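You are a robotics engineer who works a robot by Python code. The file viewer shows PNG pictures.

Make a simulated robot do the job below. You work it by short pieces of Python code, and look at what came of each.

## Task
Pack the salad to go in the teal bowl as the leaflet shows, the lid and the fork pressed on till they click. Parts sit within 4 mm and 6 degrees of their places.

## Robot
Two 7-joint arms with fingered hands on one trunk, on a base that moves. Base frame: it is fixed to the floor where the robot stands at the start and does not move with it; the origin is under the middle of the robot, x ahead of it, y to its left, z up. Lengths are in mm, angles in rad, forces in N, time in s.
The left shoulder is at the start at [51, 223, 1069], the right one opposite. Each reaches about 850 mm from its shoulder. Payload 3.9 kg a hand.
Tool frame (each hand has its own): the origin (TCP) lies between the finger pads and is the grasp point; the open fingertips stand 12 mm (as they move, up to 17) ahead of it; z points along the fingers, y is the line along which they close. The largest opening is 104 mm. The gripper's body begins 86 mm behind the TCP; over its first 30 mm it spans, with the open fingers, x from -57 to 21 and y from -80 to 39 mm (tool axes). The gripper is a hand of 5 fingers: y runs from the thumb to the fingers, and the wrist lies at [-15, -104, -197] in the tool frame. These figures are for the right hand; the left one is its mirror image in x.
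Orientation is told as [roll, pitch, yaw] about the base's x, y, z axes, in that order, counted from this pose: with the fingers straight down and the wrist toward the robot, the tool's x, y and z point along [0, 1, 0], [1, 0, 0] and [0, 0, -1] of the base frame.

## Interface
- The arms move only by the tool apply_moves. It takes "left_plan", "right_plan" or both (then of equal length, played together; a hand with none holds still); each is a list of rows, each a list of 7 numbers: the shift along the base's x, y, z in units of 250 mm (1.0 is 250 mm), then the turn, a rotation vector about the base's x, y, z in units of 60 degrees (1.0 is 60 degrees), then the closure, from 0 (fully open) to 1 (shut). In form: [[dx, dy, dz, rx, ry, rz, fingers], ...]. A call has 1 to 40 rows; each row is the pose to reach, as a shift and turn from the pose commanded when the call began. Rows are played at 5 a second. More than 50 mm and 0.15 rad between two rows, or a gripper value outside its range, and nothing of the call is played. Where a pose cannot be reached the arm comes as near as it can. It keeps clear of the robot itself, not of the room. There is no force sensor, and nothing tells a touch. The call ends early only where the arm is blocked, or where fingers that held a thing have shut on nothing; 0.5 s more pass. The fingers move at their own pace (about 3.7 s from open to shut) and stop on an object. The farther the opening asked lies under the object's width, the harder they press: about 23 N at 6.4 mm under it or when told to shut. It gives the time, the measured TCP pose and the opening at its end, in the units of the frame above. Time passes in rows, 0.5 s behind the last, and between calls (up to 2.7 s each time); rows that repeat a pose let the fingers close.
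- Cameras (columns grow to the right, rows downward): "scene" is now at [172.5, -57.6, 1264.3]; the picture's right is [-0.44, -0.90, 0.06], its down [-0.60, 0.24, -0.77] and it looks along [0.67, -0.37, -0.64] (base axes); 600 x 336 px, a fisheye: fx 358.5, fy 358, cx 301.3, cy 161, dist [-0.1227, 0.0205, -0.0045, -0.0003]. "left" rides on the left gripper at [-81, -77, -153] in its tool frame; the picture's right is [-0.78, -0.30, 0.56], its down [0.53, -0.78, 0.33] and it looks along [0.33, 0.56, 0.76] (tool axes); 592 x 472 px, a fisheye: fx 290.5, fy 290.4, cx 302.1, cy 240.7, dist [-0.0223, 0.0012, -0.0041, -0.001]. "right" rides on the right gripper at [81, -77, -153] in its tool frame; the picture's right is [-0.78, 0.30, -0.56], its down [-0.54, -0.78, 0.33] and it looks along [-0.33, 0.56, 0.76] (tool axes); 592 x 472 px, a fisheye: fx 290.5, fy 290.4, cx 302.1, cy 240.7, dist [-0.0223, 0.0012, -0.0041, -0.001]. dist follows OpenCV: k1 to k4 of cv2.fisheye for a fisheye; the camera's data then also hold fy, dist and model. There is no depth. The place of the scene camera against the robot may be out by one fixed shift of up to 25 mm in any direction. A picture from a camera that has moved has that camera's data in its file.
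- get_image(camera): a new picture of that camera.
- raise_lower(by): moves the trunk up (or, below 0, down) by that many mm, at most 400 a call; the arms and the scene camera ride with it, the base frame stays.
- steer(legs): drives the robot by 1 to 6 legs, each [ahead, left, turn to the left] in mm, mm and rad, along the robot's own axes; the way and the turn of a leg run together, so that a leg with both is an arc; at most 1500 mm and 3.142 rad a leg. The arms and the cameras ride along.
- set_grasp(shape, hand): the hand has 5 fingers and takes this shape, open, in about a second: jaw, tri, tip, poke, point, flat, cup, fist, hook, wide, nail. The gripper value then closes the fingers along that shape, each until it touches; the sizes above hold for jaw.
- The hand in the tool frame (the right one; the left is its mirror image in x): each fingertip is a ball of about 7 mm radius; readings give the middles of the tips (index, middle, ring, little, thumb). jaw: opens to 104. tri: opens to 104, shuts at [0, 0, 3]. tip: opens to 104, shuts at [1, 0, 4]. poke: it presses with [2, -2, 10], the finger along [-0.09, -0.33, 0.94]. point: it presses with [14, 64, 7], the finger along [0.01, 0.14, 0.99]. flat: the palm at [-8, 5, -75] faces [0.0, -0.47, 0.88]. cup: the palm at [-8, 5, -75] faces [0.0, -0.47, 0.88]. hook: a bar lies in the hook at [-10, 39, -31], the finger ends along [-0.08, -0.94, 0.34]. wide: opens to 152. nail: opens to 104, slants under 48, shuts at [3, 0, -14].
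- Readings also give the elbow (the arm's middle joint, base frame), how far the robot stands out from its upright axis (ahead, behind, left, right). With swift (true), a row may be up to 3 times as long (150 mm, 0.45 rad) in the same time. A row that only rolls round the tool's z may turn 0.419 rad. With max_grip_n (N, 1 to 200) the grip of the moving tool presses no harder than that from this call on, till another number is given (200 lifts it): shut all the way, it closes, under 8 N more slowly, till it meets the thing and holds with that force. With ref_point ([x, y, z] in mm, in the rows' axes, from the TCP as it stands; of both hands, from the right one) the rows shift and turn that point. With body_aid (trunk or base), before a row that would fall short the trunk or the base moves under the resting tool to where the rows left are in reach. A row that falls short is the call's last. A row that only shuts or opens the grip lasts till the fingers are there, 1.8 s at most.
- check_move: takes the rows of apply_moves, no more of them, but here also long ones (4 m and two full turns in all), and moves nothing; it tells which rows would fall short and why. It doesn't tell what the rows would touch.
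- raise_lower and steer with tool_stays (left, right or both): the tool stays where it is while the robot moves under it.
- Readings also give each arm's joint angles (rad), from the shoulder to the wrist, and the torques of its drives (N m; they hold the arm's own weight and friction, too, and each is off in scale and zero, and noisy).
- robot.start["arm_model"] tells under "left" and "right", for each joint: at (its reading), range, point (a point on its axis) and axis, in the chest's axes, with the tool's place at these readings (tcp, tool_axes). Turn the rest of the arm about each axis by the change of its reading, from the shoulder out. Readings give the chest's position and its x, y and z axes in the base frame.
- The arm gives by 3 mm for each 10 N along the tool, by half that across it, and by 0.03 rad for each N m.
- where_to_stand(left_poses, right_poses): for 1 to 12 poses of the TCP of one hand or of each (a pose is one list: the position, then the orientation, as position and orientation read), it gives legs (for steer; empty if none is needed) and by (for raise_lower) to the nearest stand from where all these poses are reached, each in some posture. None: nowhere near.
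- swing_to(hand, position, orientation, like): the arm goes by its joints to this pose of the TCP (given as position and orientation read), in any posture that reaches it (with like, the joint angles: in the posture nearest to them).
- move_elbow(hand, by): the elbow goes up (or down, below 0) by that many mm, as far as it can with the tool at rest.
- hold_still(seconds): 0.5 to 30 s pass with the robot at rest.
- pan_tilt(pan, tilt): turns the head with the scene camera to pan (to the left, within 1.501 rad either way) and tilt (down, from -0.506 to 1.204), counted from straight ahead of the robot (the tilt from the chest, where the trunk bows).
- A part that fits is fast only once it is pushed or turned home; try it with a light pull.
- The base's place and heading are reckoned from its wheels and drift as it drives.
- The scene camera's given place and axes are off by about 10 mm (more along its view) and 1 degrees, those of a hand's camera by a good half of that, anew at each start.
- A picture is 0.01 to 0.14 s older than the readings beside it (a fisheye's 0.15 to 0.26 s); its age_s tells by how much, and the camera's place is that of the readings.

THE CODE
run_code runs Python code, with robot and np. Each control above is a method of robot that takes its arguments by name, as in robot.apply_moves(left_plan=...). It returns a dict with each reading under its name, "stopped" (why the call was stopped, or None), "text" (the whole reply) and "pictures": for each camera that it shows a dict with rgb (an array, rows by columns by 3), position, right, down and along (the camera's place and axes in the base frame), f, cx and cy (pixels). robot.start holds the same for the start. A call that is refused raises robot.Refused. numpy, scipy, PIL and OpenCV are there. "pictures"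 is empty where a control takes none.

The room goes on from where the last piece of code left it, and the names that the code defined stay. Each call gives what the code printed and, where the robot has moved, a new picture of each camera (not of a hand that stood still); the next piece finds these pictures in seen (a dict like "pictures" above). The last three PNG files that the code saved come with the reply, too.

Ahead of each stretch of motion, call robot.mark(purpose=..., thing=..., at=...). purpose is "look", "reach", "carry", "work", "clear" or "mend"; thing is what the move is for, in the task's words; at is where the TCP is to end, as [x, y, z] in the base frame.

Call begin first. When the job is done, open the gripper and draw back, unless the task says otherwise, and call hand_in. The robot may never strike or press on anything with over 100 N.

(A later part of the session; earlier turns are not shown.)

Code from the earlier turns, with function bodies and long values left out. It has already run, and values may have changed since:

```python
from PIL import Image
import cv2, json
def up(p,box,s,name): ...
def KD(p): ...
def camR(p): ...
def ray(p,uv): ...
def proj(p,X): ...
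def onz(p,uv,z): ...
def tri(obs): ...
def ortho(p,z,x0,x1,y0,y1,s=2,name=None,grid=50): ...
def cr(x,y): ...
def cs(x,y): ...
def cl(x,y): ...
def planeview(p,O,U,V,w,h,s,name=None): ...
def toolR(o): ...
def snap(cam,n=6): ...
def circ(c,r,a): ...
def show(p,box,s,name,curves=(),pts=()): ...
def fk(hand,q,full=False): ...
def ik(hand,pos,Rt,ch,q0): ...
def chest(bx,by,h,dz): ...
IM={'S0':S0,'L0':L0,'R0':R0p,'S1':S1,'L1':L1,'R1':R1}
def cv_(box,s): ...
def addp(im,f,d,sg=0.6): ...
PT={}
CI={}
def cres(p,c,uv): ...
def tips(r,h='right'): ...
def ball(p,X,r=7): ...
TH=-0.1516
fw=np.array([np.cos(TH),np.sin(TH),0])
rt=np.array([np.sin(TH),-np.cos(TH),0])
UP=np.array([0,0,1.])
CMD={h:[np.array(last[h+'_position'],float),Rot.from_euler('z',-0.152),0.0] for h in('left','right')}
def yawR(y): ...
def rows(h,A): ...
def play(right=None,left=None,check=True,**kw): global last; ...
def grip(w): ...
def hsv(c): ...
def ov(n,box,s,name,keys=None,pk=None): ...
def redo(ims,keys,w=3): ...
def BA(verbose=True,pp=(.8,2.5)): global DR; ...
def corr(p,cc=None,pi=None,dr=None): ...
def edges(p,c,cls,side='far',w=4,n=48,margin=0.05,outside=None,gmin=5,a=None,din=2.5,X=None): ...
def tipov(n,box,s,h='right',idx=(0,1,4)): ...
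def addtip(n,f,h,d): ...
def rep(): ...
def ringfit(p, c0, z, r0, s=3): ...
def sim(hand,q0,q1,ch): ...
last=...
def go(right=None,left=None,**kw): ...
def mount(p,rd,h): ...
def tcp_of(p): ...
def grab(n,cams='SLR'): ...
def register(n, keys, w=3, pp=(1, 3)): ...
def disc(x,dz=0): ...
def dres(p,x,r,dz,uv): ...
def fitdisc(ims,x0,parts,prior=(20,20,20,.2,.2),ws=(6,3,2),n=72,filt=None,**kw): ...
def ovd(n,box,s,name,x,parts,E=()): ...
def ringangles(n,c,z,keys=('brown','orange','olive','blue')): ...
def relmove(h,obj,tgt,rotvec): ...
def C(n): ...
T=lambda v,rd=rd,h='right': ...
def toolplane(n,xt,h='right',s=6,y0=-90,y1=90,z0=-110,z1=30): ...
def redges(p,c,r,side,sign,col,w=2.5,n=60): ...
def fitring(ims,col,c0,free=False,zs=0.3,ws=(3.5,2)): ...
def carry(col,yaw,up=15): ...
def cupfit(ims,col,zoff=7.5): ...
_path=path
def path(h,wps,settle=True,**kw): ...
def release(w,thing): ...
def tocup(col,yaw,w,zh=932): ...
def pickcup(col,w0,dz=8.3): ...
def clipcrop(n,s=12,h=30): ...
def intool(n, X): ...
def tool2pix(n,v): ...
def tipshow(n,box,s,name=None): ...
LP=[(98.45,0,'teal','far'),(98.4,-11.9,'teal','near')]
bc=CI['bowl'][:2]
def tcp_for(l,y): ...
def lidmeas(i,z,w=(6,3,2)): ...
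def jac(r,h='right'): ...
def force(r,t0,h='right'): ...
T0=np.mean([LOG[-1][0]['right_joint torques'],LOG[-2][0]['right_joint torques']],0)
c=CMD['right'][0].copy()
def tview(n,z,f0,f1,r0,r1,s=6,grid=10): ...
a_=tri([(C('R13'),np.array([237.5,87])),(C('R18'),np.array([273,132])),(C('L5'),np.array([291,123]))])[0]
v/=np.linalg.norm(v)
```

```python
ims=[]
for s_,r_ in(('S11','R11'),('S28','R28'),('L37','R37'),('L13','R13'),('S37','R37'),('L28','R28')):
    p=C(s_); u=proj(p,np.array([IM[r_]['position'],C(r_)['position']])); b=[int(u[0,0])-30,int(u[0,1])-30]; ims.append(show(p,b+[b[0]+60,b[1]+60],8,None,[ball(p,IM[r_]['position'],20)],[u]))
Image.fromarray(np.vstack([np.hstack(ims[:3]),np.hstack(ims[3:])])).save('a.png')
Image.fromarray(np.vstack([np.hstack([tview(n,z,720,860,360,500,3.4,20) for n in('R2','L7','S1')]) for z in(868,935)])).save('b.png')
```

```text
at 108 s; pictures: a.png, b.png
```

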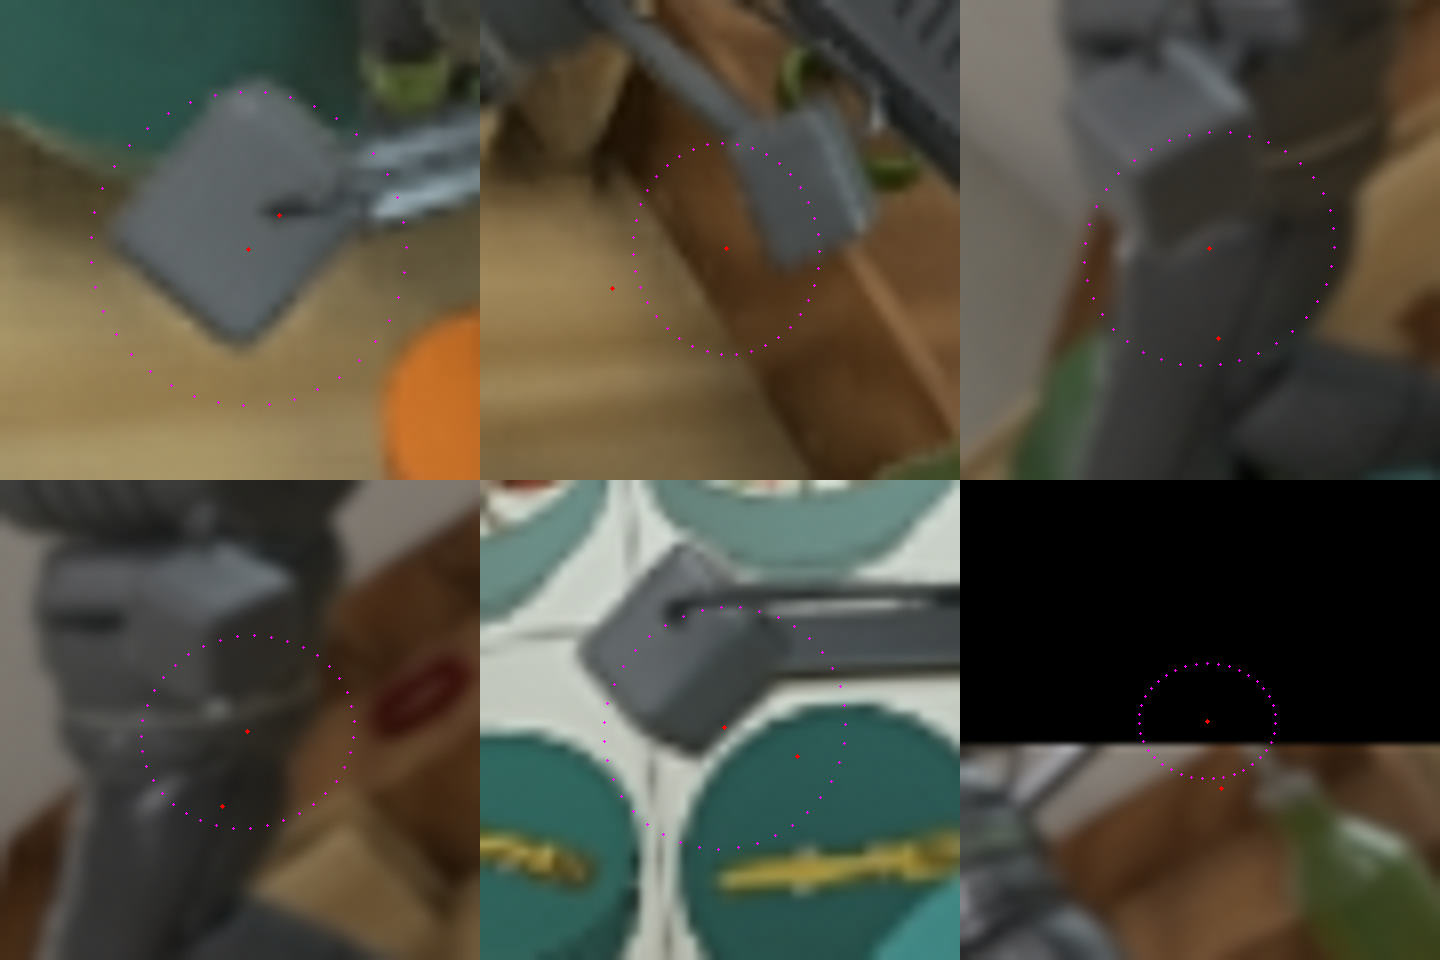

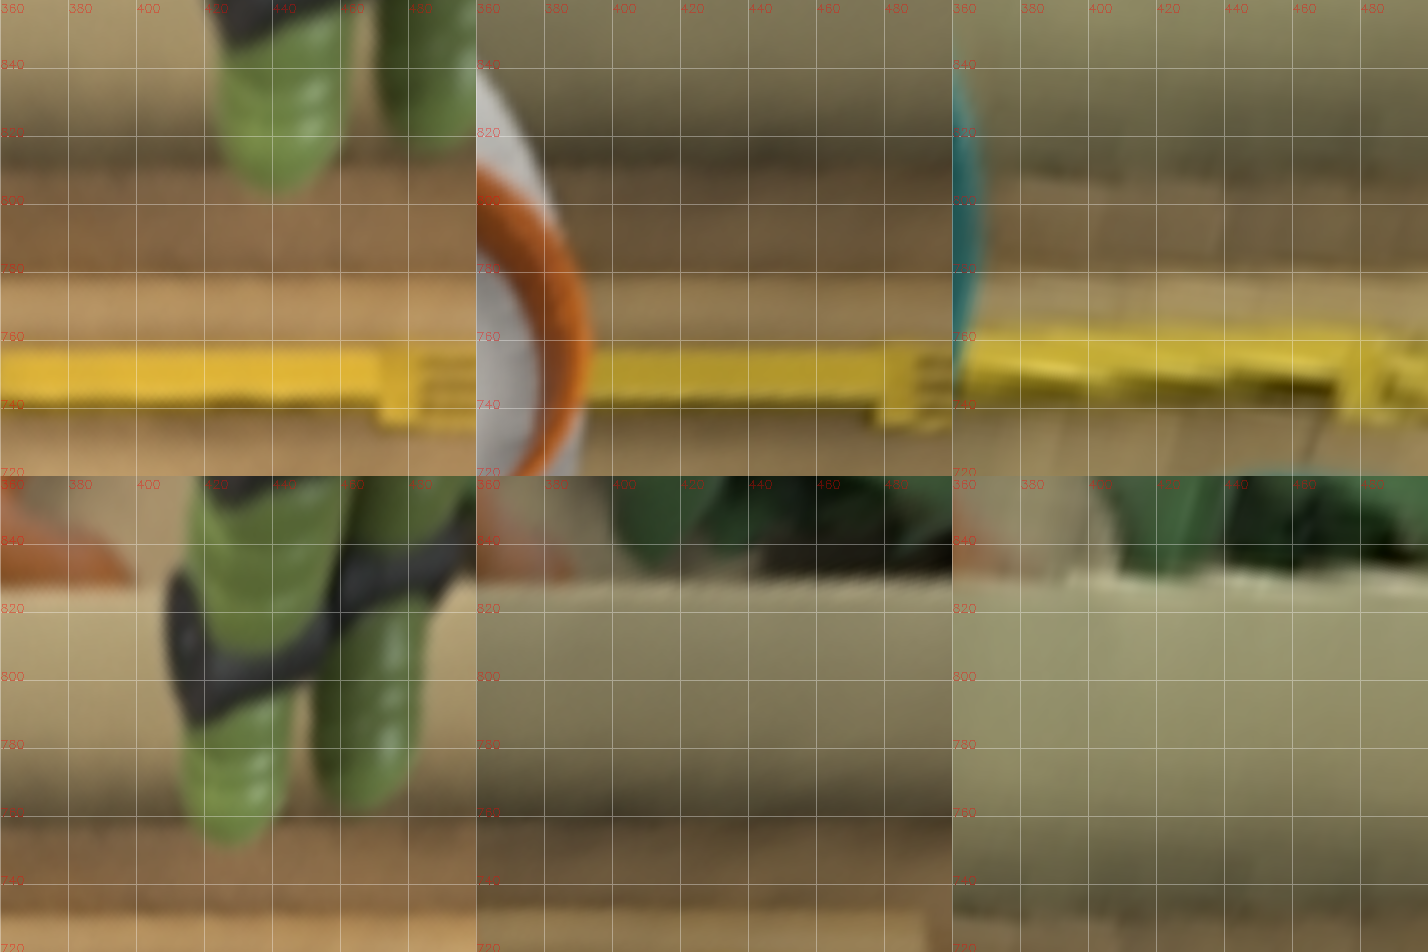

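```python
c=CMD['right'][0].copy(); c[2]=977
robot.mark(purpose='clear',thing='lid',at=(c+[0,0,35]).tolist())
A=_path('right',[(c,None,None)],n=1); B=A.copy(); B[:,6]=grip(28)
go(right=np.vstack([A,B]))
fc=fw*740.7+rt*430.5; gf=fc-toolR([0,0,TH])@[2.5,-0.7,0]
robot.mark(purpose='reach',thing='fork',at=[gf[0],gf[1],869])
go(right=path('right',[([c[0],c[1],1015],None,None),([gf[0],gf[1],1012],TH,None),([gf[0],gf[1],888],None,None)],v=36,blend=25))
CI['lid'][:3]=[625.8,-336.4,983.6]; CI['lidB'][:3]=[625.8,-336.4,971.7]; ST3=['bowlB','lid','lidB']
grab(42,'SLR')
for n in('L42','S42','R42'): register(n,ST3,w=5)
x,E=fitdisc(['R42','S42','L42'],np.r_[CI['lid'][:3],0,0],LP,ws=(3,2))
def toolview(n,z,x0=-80,x1=85,y0=-25,y1=25,s=8,grid=5):
    t,Rt=tcp_of(IM[n]); im=planeview(corr(IM[n]),t+Rt@[x1,y1,z],-Rt[:,0],-Rt[:,1],x1-x0,y1-y0,s); im=np.clip(255*(im/255.)**0.8,0,255).astype(np.uint8); o=im.copy()
    for a in range(x0,x1,10): cv2.line(o,(int((x1-a)*s),0),(int((x1-a)*s),2000),(255,255,255),1); cv2.putText(o,str(a),(int((x1-a)*s),12),0,0.4,(255,0,0))
    for b in range(y0,y1,grid): cv2.line(o,(0,int((y1-b)*s)),(3000,int((y1-b)*s)),(255,255,255),1); cv2.putText(o,str(b),(0,int((y1-b)*s)),0,0.4,(255,0,0))
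    return cv2.addWeighted(im,.7,o,.3,0)
ft=intool('R42',fc+UP*882.3); print(ft)
Image.fromarray(toolview('R42',ft[2])).save('a.png'); Image.fromarray(tview('R42',882.3,718,758,345,525,7)).save('b.png')
```

```text
right t 109.6 cmd [ 628.02 -320.88  977.  ] [-0.019, 0.024, -0.157] err [1.48 2.98 0.7 ] ori [-0.016, 0.026, -0.151] w 29.1 stopped None
   q [1.335, 0.356, -1.267, 1.539, 0.757, -1.492, 1.082] tq [18.52, 0.35, 5.83, 0.36, -0.68, 0.42, 0.14]
   tips [[1.7, 22.1, -13.4], [-9.4, -3.9, -47.4], [-25.0, -6.7, -58.5], [-36.5, -7.5, -64.1], [1.6, -22.6, -15.6]]
right t 112.9 cmd [ 667.51 -540.    888.  ] [0.0, 0.0, -0.152] err [ 0.39 -1.   -0.3 ] ori [-0.004, 0.006, -0.15] w 29.1 stopped None
   q [1.182, 0.665, -1.21, 1.257, 0.867, -1.021, 0.637] tq [19.31, 3.01, 5.84, 0.78, -0.4, 0.76, 0.15]
   tips [[1.7, 22.1, -13.4], [-9.1, -4.2, -46.4], [-24.7, -7.1, -55.5], [-36.2, -8.6, -62.1], [1.6, -22.6, -15.6]]
L42 tcp [ 557.04   73.35 1100.56] err [-2.96  3.35  0.56] [-0.0018, -0.0011, -1.4514]
R42 tcp [ 667.49 -538.56  890.03] err [-0.01  1.44  2.03] [-0.0056, 0.0057, -0.1512]
L42 reg [-0.37 -0.81  0.3  -2.57  1.26 -2.69] [('bowlB', 11, 0.17), ('lid', 20, 0.06), ('lidB', 5, 0.43)]
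S42 reg [-0.06 -0.22  0.01 -0.97  0.27 -0.96] [('bowlB', 9, 0.12), ('lid', 21, 0.08), ('lidB', 4, 0.56)]
R42 reg [0. 0. 0. 0. 0. 0.] []
disc [ 626.15 -336.74  983.96] tilt deg [0.38 0.14] sd [0.26 0.19 0.4 ] [0.33 0.25] [('R42', 1, 0.19), ('S42', 34, 0.09), ('S42', 7, 0.39), ('L42', 27, 0.07), ('L42', 6, 0.49)]
[ 1.12 -0.43  7.73]
at 113 s; pictures: scene, right, a.png, b.png
```

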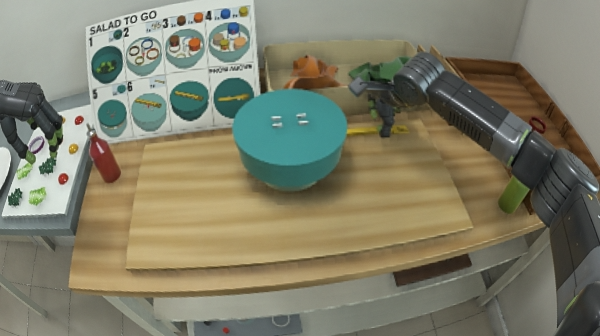

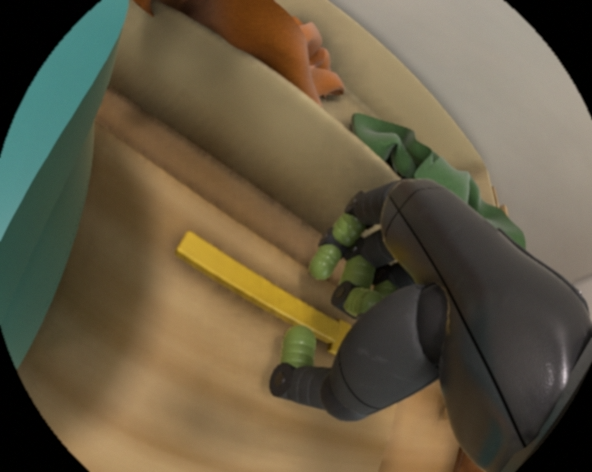

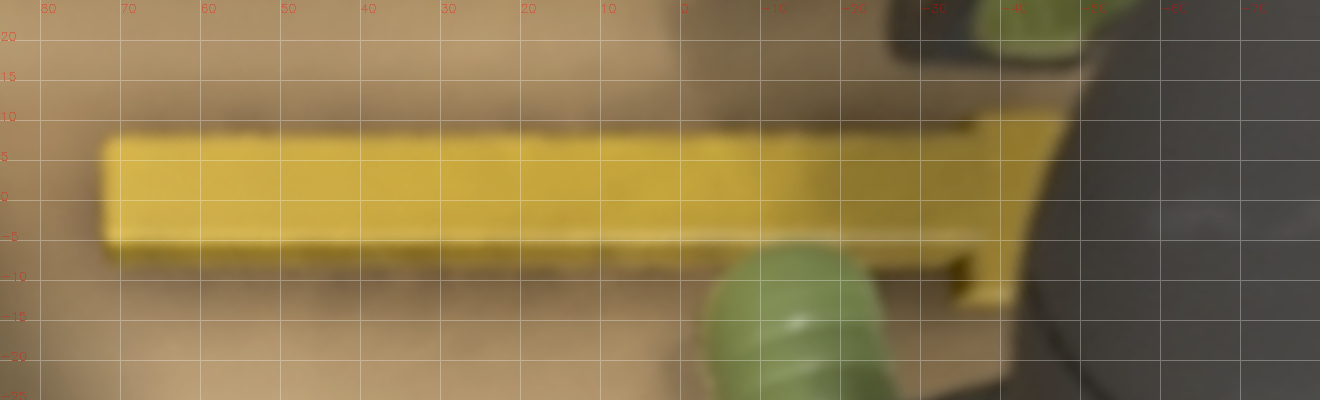

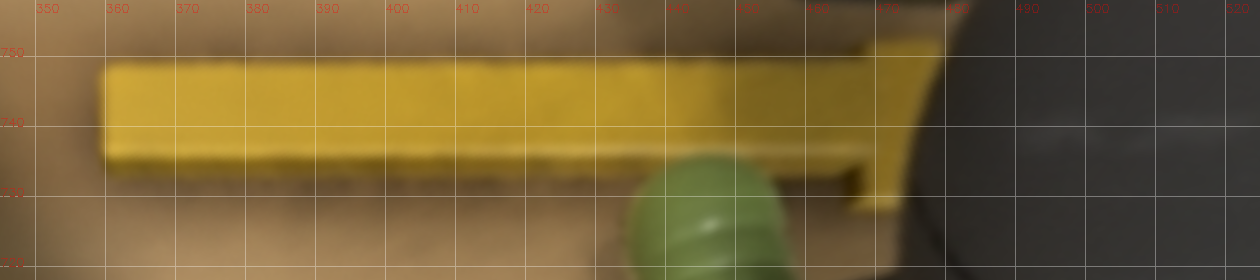

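```python
Rt=toolR([0,0,TH]); g=CMD['right'][0]+Rt@[-2.0,1.3,0]; g[2]=868.0
robot.mark(purpose='reach',thing='fork',at=g.tolist())
A=_path('right',[(g,None,grip(24))],n=3); B=A[-1:].copy(); B[:,6]=1
go(right=np.vstack([A,A[-1:],B]),max_grip_n=14)
grab(43,'R')
robot.mark(purpose='carry',thing='fork',at=[626,-338,978])
go(right=path('right',[(g+[0,0,16],None,None)],n=2,ease=False))
grab(44,'R')
Image.fromarray(np.vstack([toolview('R43',-14),toolview('R44',-14)])).save('a.png')
Image.fromarray(np.hstack([tview(n,989.8,644,694,198,278,8) for n in('S42','L42')])).save('b.png')
```

```text
right t 115.2 cmd [ 668.49 -542.17  868.  ] [0.0, 0.0, -0.152] err [-0.19  0.57 -0.2 ] ori [0.003, 0.005, -0.149] w 9.0 stopped None
   q [1.148, 0.654, -1.21, 1.222, 0.857, -0.974, 0.63] tq [18.51, 2.68, 5.61, 0.88, -0.33, 0.77, 0.16]
   tips [[2.9, 11.1, -13.2], [-8.5, -4.3, -53.0], [-26.1, -7.2, -59.9], [-36.1, -6.8, -66.7], [2.6, -13.7, -15.9]]
R43 tcp [ 668.38 -540.09  868.81] err [-0.1   2.08  0.81] [0.0022, 0.0069, -0.1503]
right t 116.2 cmd [ 668.49 -542.17  884.  ] [0.0, 0.0, -0.152] err [1.11 0.27 1.2 ] ori [0.003, 0.005, -0.148] w 8.9 stopped None
   q [1.171, 0.663, -1.197, 1.243, 0.871, -1.011, 0.623] tq [18.95, 2.43, 5.63, 0.64, -0.39, 0.86, 0.18]
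   tips [[2.9, 11.1, -13.2], [-8.4, -2.5, -58.2], [-25.2, -5.4, -64.8], [-37.3, -5.9, -70.0], [2.6, -13.7, -15.9]]
R44 tcp [ 667.42 -541.21  885.47] err [-1.07  0.96  1.47] [0.0016, 0.0055, -0.1487]
at 116 s; pictures: scene, right, a.png, b.png
```

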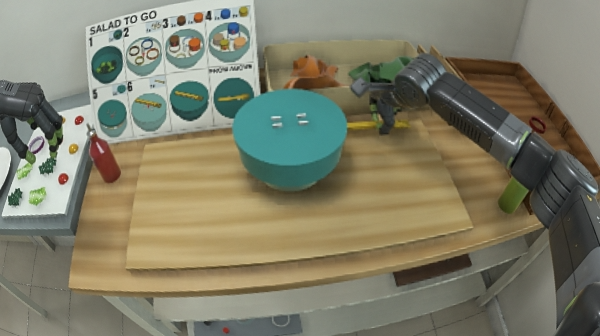

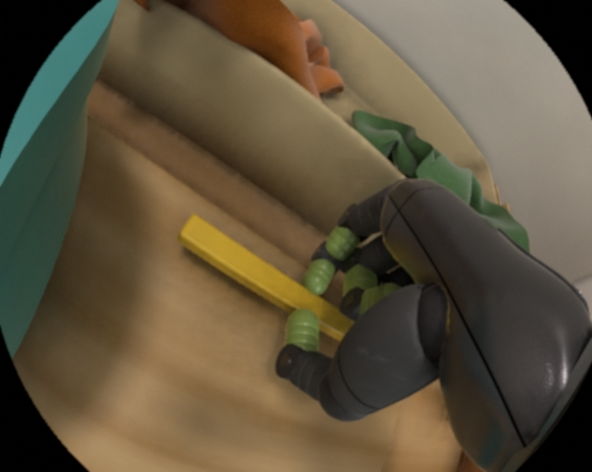

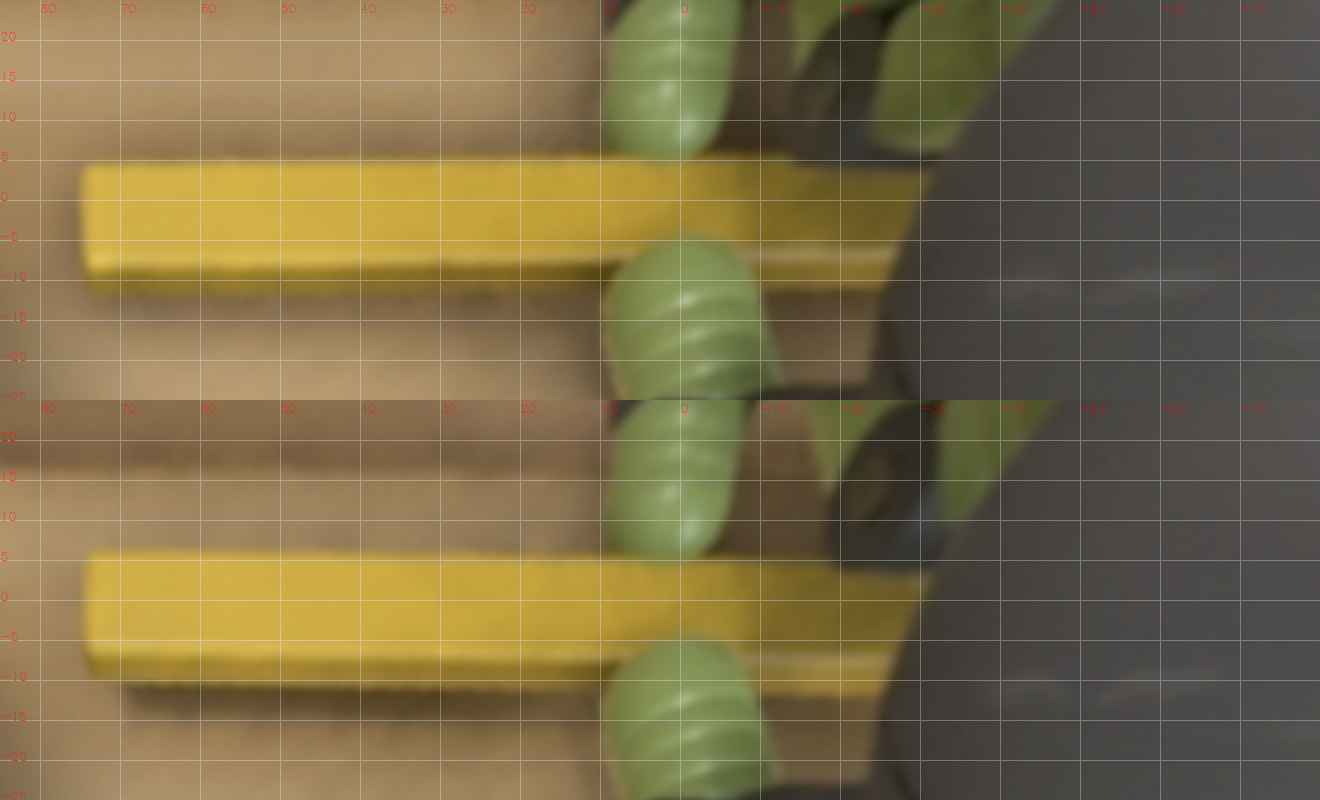

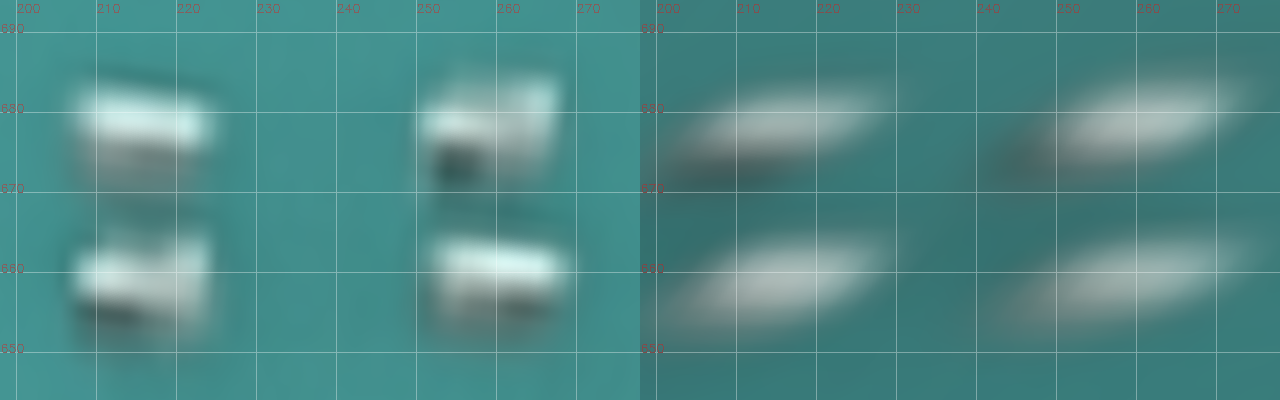

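```python
lc=np.array([625.9,-336.5,983.7]); YF=TH+0.017
t=lc-toolR([0,0,YF])@[1.8,-1.4,0]+[0,-0.8,0]; c=CMD['right'][0]
robot.mark(purpose='carry',thing='fork',at=[t[0],t[1],977])
go(right=path('right',[([c[0],c[1],1020],None,None),([t[0],t[1],1015],YF,None),([t[0],t[1],990],None,None)],v=32,blend=25))
grab(45,'SLR')
for n in('L45','S45','R45'): register(n,ST3,w=6)
lt=intool('R45',CI['lid'][:3]); print(lt)
Image.fromarray(np.vstack([toolview('R45',-14),toolview('R45',lt[2]-6.1)])).save('a.png')
Image.fromarray(np.hstack([show(IM['S45'],(240,80,340,150),7,None),show(IM['L45'],(215,75,315,145),7,None)])).save('b.png')
```

```text
right t 120.3 cmd [ 627.05 -339.27  990.  ] [0.0, 0.0, -0.135] err [ 0.85  0.67 -0.3 ] ori [-0.002, 0.003, -0.132] w 8.9 stopped None
   q [1.351, 0.424, -1.258, 1.59, 0.785, -1.463, 1.058] tq [18.18, 0.66, 6.08, 0.32, -0.66, 0.55, 0.11]
   tips [[2.9, 11.1, -13.2], [-8.4, -2.5, -58.2], [-25.1, -4.4, -64.7], [-37.3, -5.0, -70.7], [2.6, -13.7, -15.9]]
L45 tcp [ 557.12   73.71 1100.36] err [-2.88  3.71  0.36] [-0.002, -0.0014, -1.4514]
R45 tcp [ 627.57 -338.    990.46] err [0.52 1.27 0.46] [0.0007, 0.0039, -0.1317]
L45 reg [-0.45 -0.47  0.52 -3.2   1.58 -2.57] [('bowlB', 11, 0.08), ('lid', 18, 0.13), ('lidB', 6, 0.58)]
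S45 reg [-0.2  -0.2   0.14 -1.26  0.1  -1.03] [('bowlB', 9, 0.06), ('lid', 15, 0.13), ('lidB', 4, 0.53)]
R45 reg [ 0.08 -0.06 -0.23  0.03  2.22  0.02] [('lid', 28, 0.1)]
[ 1.44 -1.71  6.52]
at 120 s; pictures: scene, right, a.png, b.png
```

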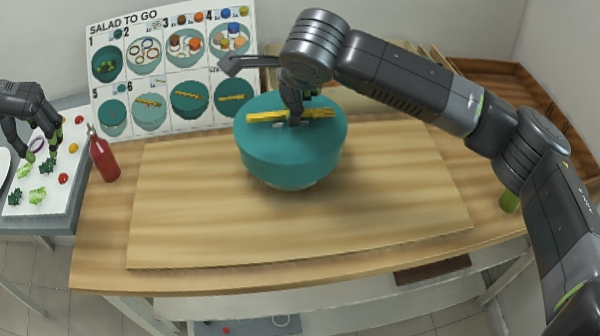

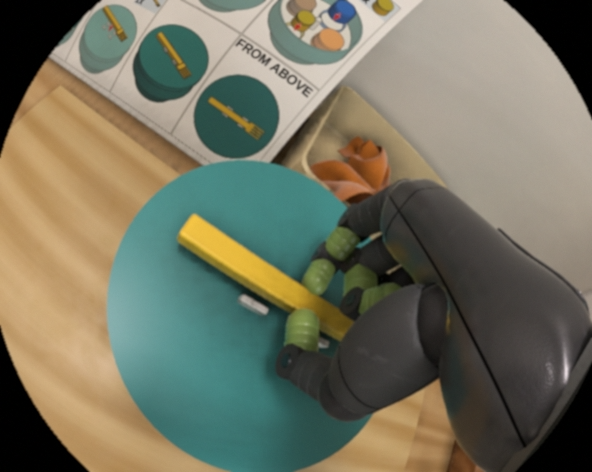

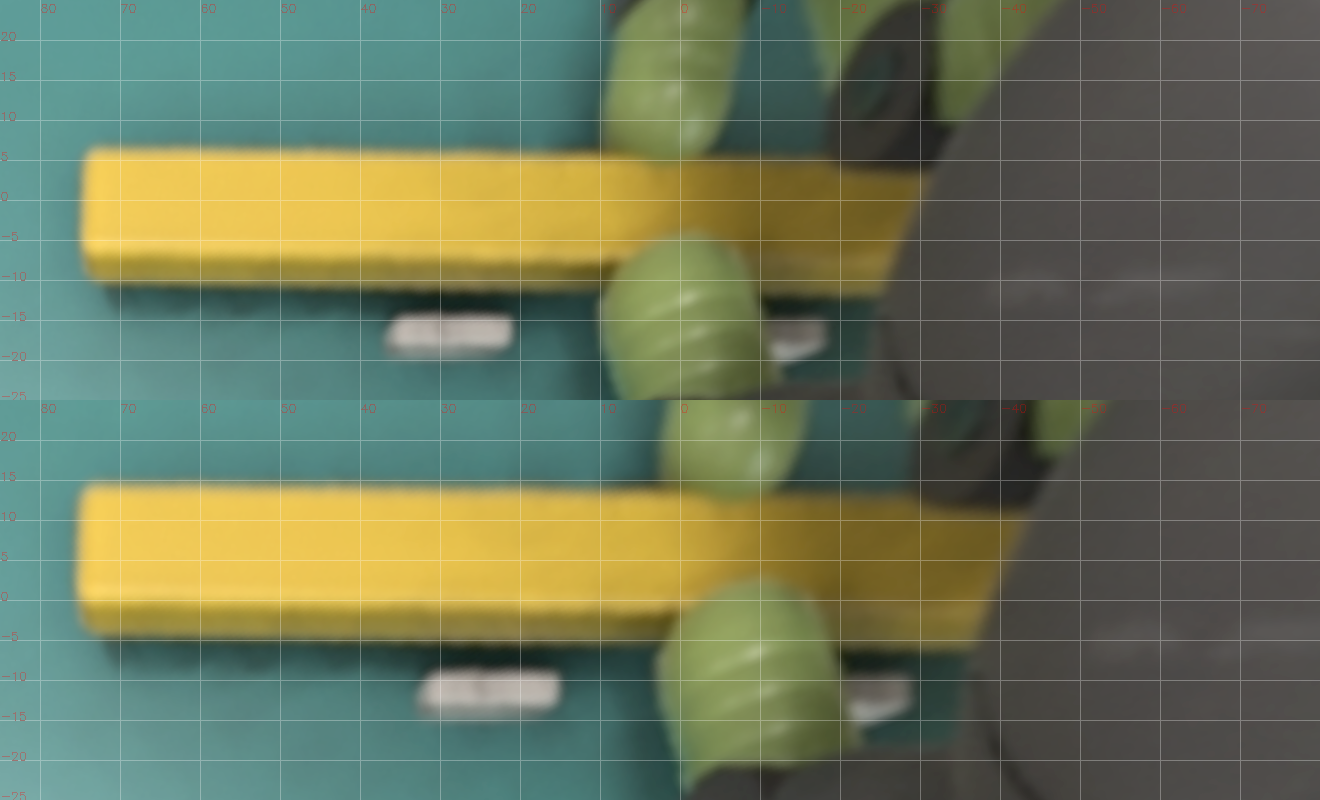

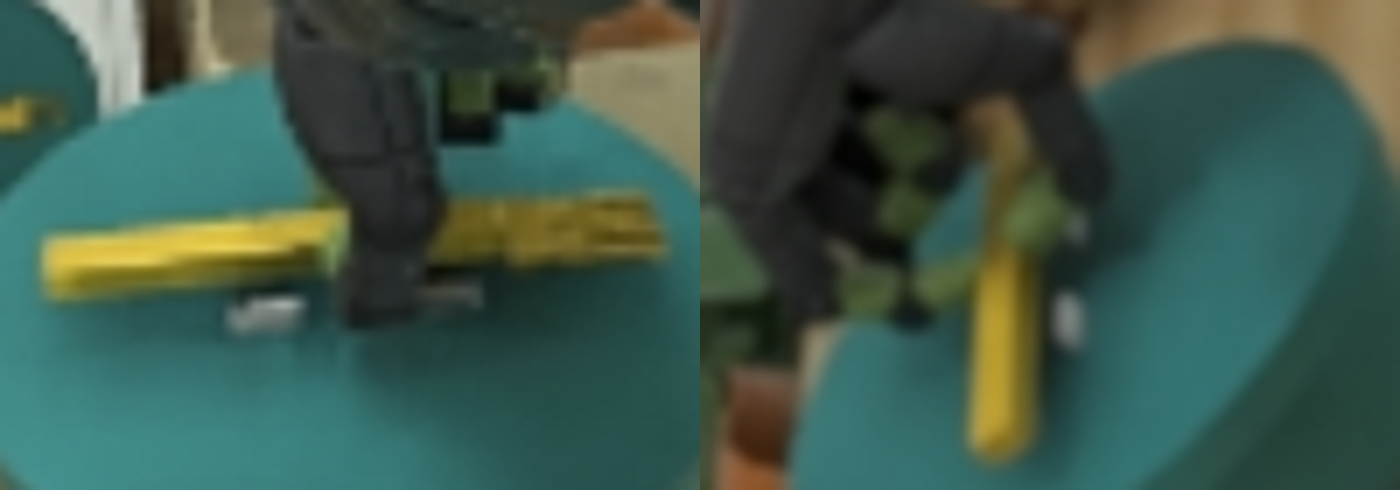

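```python
T0=np.array(last['right_joint torques'])*0.5+0.5*np.array([18.9,0.3,6.1,0.4,-0.8,0.55,0.15])
Rt=toolR([0,0,YF]); t=CMD['right'][0]+Rt@[-0.6,-0.3,0]; YF+=0.006
go(right=path('right',[(t-[0,0,3],YF,None),(t-[0,0,13],None,None)],n=4,blend=0,ease=False))
def forkmeas(i):
    print('F',force(last,T0)); grab(i,'SLR'); n='R%d'%i
    for c in 'LSR': register(c+str(i),ST3,w=6)
    lt=intool(n,CI['lid'][:3]); print('lid in tool',lt)
    Image.fromarray(np.vstack([toolview(n,-14),tview(n,991.6,644,694,155,320,8,5)])).save('a.png')
    Image.fromarray(np.hstack([show(IM['S%d'%i],(240,80,340,150),7,None),show(IM['L%d'%i],(215,75,315,145),7,None)])).save('b.png')
forkmeas(46)
```

```text
right t 121.4 cmd [ 626.67 -339.83  977.  ] [0.0, 0.0, -0.129] err [-0.37 -0.47  1.3 ] ori [-0.001, 0.003, -0.124] w 8.9 stopped None
   q [1.33, 0.431, -1.264, 1.592, 0.771, -1.442, 1.054] tq [16.97, 0.65, 5.32, 0.28, -0.62, 0.59, 0.18]
   tips [[2.9, 11.1, -13.2], [-8.4, -2.5, -58.2], [-24.7, -4.3, -65.0], [-37.3, -5.0, -70.7], [2.6, -13.7, -15.9]]
F [-1.   -0.49  2.65]
L46 tcp [ 557.12   73.6  1100.37] err [-2.88  3.6   0.37] [-0.0019, -0.0014, -1.4515]
R46 tcp [ 627.29 -338.66  977.68] err [0.62 1.16 0.68] [0.0008, 0.0062, -0.1242]
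L46 reg [-0.46 -0.43  0.5  -3.16  1.66 -2.53] [('bowlB', 11, 0.08), ('lid', 16, 0.15), ('lidB', 6, 0.54)]
S46 reg [-0.16 -0.18  0.09 -1.11  0.18 -0.87] [('bowlB', 9, 0.08), ('lid', 15, 0.12), ('lidB', 4, 0.52)]
R46 reg [-0.59 -0.78  2.71 -3.06  1.26 -0.74] [('lid', 22, 0.13)]
lid in tool [ 3.37 -1.13 -3.04]
at 121 s; pictures: scene, right, a.png, b.png
```

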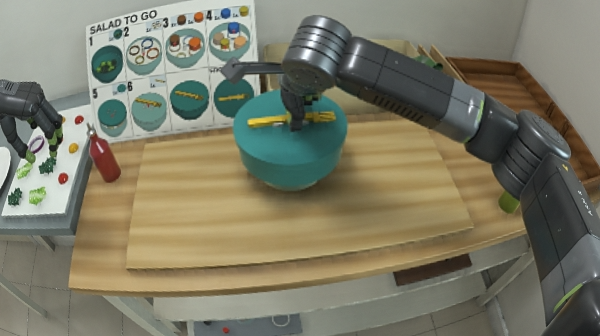

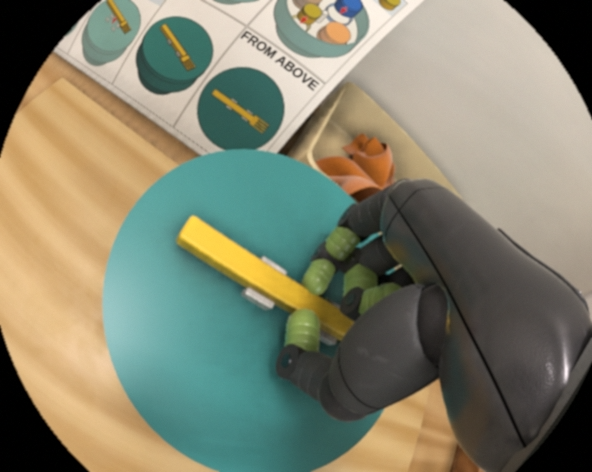

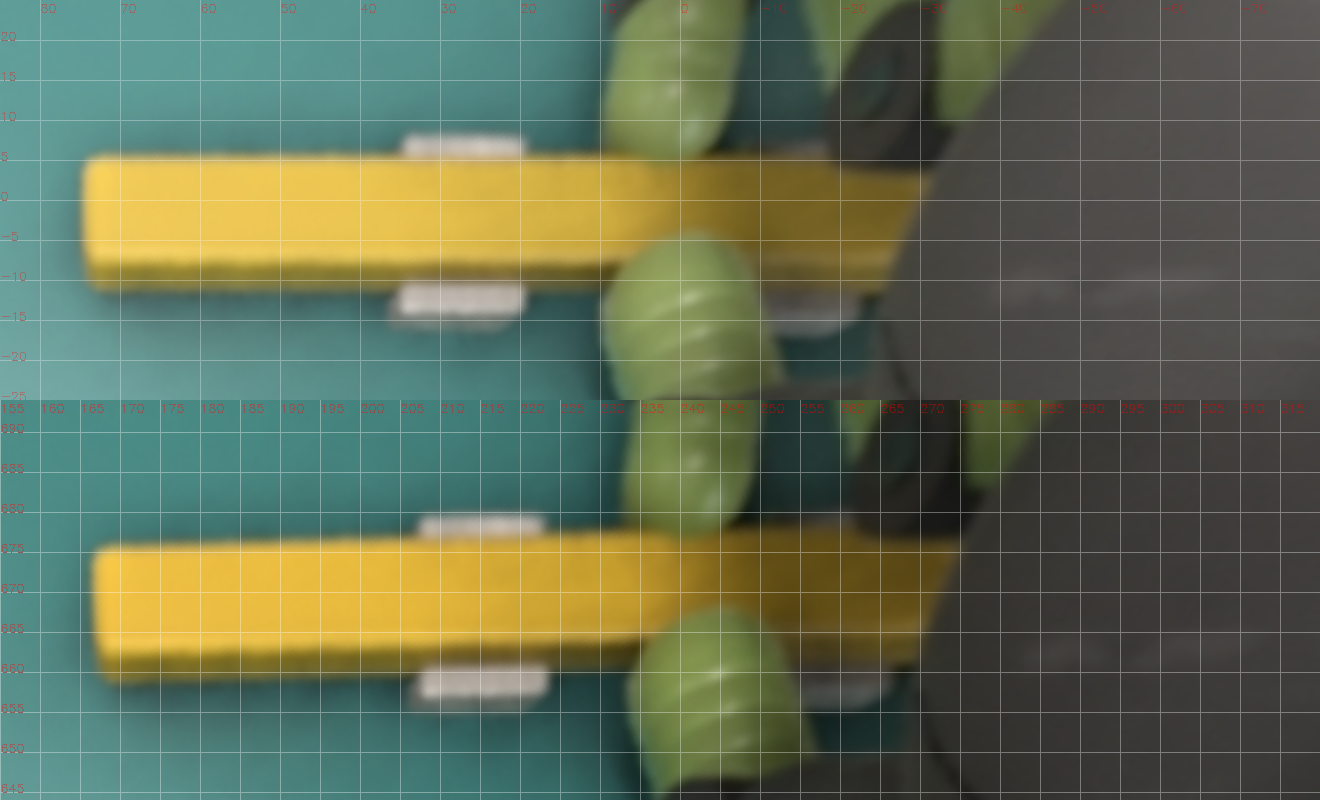

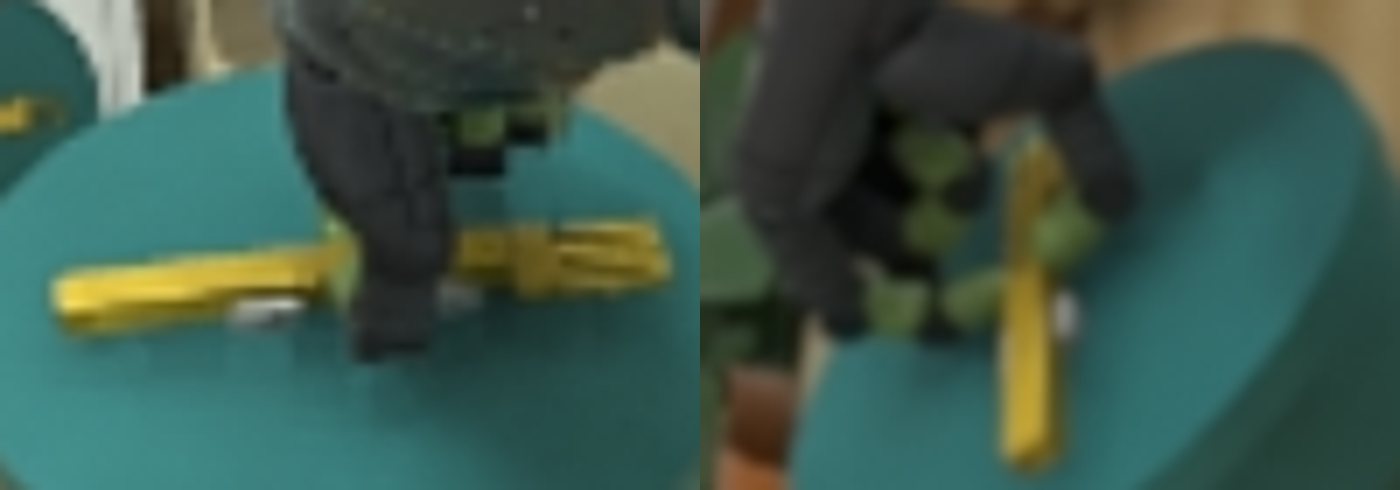

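```python
c=CMD['right'][0]+Rt@[0.6,0,0]
robot.mark(purpose='work',thing='fork',at=(c-[0,0,2]).tolist())
go(right=path('right',[(c-[0,0,11],None,None)],n=4,ease=False),max_grip_n=20)
forkmeas(47)
```

```text
right t 122.5 cmd [ 626.75 -339.23  966.  ] [0.0, 0.0, -0.129] err [ 0.85  0.13 11.6 ] ori [0.003, -0.01, -0.125] w 9.9 stopped None
   q [1.321, 0.431, -1.264, 1.588, 0.757, -1.429, 1.056] tq [8.53, -0.24, 0.37, -1.06, 0.65, -0.29, 0.07]
   tips [[4.0, 11.2, -14.6], [-8.4, -2.5, -58.2], [-24.7, -4.3, -65.0], [-37.3, -5.0, -70.7], [2.6, -14.2, -15.6]]
F [-0.67 -1.35 16.76]
L47 tcp [ 555.33   72.55 1101.48] err [-4.67  2.55  1.48] [-0.0007, -0.0029, -1.453]
R47 tcp [ 626.62 -339.28  978.02] err [-0.13 -0.05 12.02] [0.0034, -0.0062, -0.1252]
L47 reg [-0.26  0.13  0.28 -1.12  1.38 -0.92] [('bowlB', 11, 0.12), ('lid', 18, 0.18), ('lidB', 5, 0.28)]
S47 reg [-0.12 -0.16  0.1  -0.97 -0.01 -0.8 ] [('bowlB', 8, 0.07), ('lid', 14, 0.09), ('lidB', 4, 0.42)]
R47 reg [ 0.3  -0.36 -0.18 -0.26  1.8   0.04] [('lid', 24, 0.11)]
lid in tool [ 3.16 -1.26 -5.83]
at 123 s; pictures: scene, a.png, b.png
```

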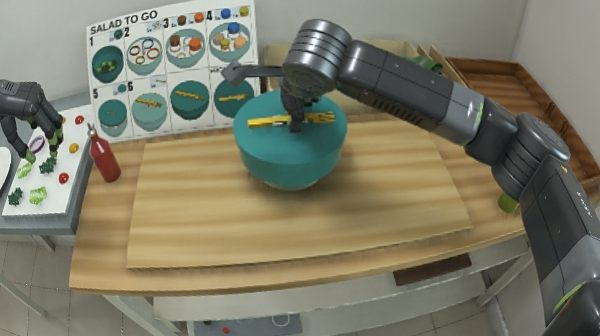

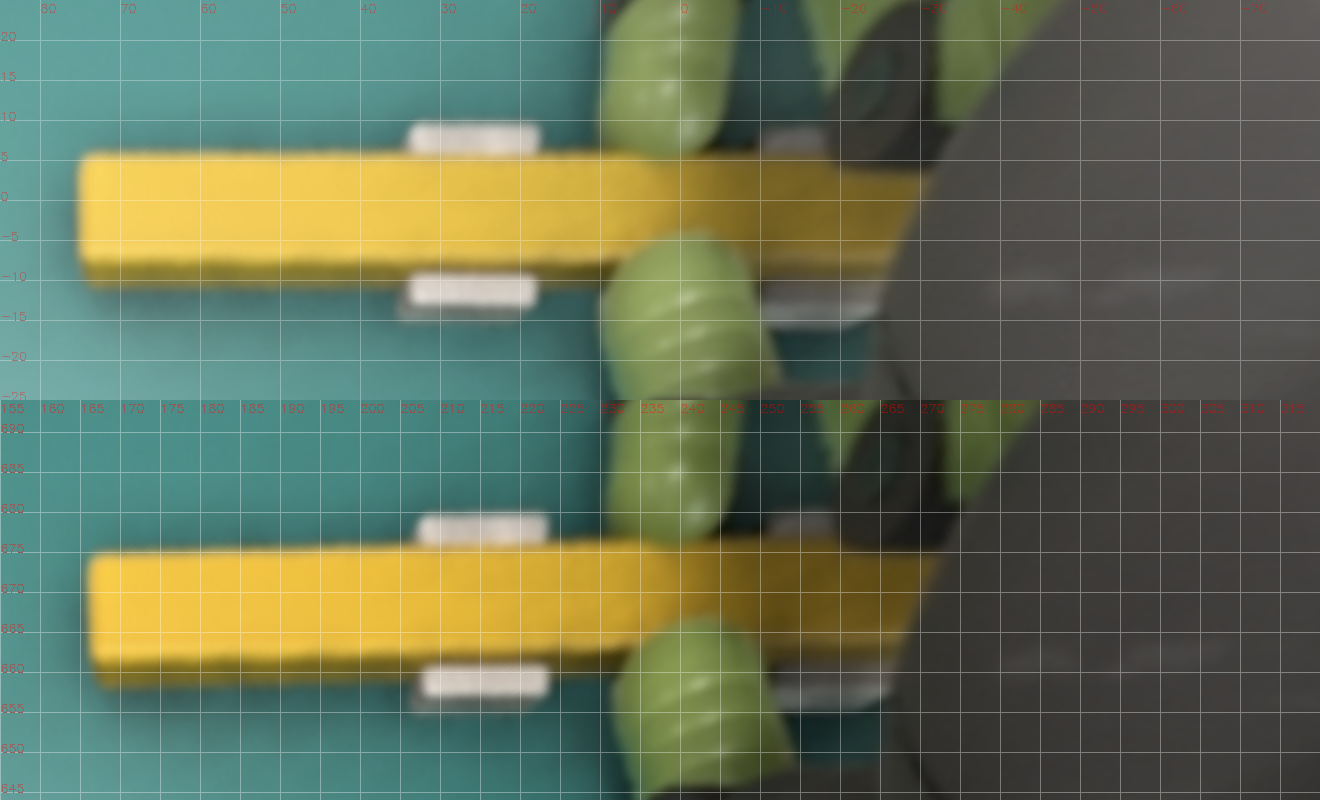

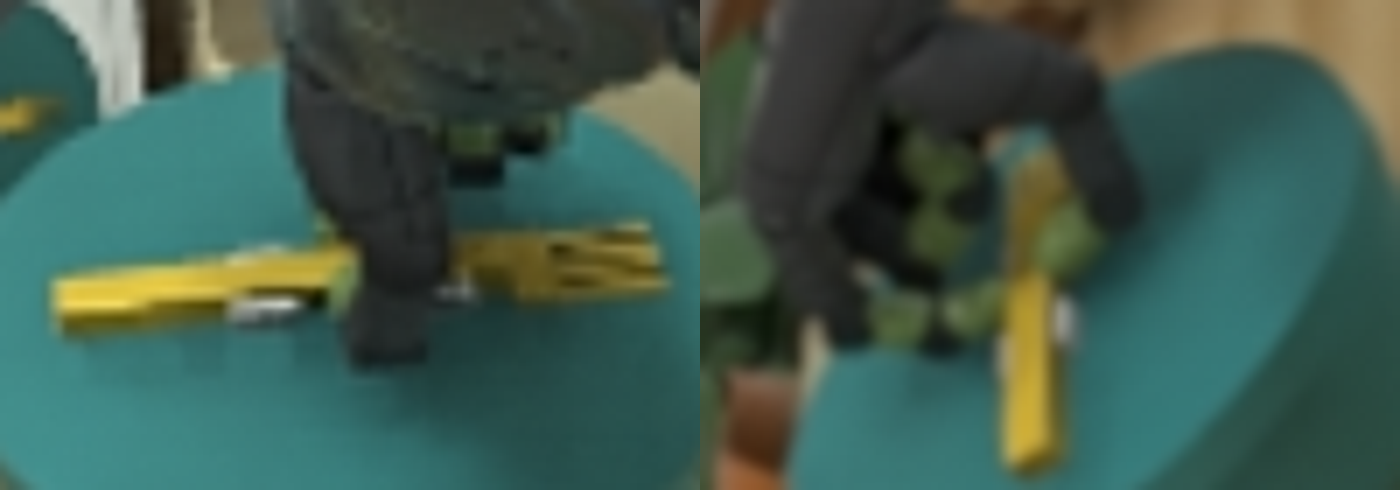

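```python
c=CMD['right'][0].copy()
go(right=_path('right',[(c-[0,0,6],None,None)],n=2)); print('F',force(last,T0))
c[2]=981.0
robot.mark(purpose='work',thing='fork, light pull',at=c.tolist())
go(right=path('right',[(c,None,None)],n=5))
forkmeas(48)
```

```text
right t 123.2 cmd [ 626.75 -339.23  960.  ] [0.0, 0.0, -0.129] err [ 0.15 -0.47 14.8 ] ori [0.005, -0.013, -0.127] w 10.5 stopped None
   q [1.316, 0.431, -1.264, 1.587, 0.749, -1.424, 1.059] tq [5.31, -0.99, -1.63, -1.03, 1.1, -0.5, -0.07]
   tips [[6.8, 11.2, -13.8], [-8.4, -2.5, -58.2], [-24.7, -4.3, -65.0], [-37.3, -5.0, -70.7], [4.6, -14.4, -16.0]]
F [-0.45 -2.1  21.82]
right t 124.9 cmd [ 626.75 -339.23  981.  ] [0.0, 0.0, -0.129] err [0.75 0.13 0.6 ] ori [-0.002, 0.006, -0.121] w 7.3 stopped None
   q [1.33, 0.428, -1.253, 1.59, 0.771, -1.45, 1.045] tq [18.85, 0.56, 5.98, 0.43, -0.67, 0.47, 0.15]
   tips [[2.9, 11.6, -13.4], [-8.4, -2.5, -58.2], [-24.7, -4.3, -65.0], [-37.3, -5.0, -70.7], [1.4, -13.9, -15.0]]
F [ 0.55  0.12 -0.27]
L48 tcp [ 557.79   73.57 1101.32] err [-2.21  3.57  1.32] [-0.0007, -0.0021, -1.452]
R48 tcp [ 627.01 -338.8   981.45] err [0.26 0.43 0.45] [0.0005, 0.0056, -0.1238]
L48 reg [-0.64 -0.23  0.33 -2.47  2.83 -3.03] [('bowlB', 10, 0.07), ('lid', 17, 0.14), ('lidB', 5, 0.3)]
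S48 reg [-0.2  -0.21  0.1  -1.27  0.31 -1.04] [('bowlB', 8, 0.1), ('lid', 15, 0.09), ('lidB', 4, 0.51)]
R48 reg [ 0.09 -0.96  0.35 -1.63  1.59 -0.36] [('lid', 24, 0.1)]
lid in tool [ 3.43 -1.51 -1.75]
at 125 s; pictures: scene, right, a.png, b.png
```

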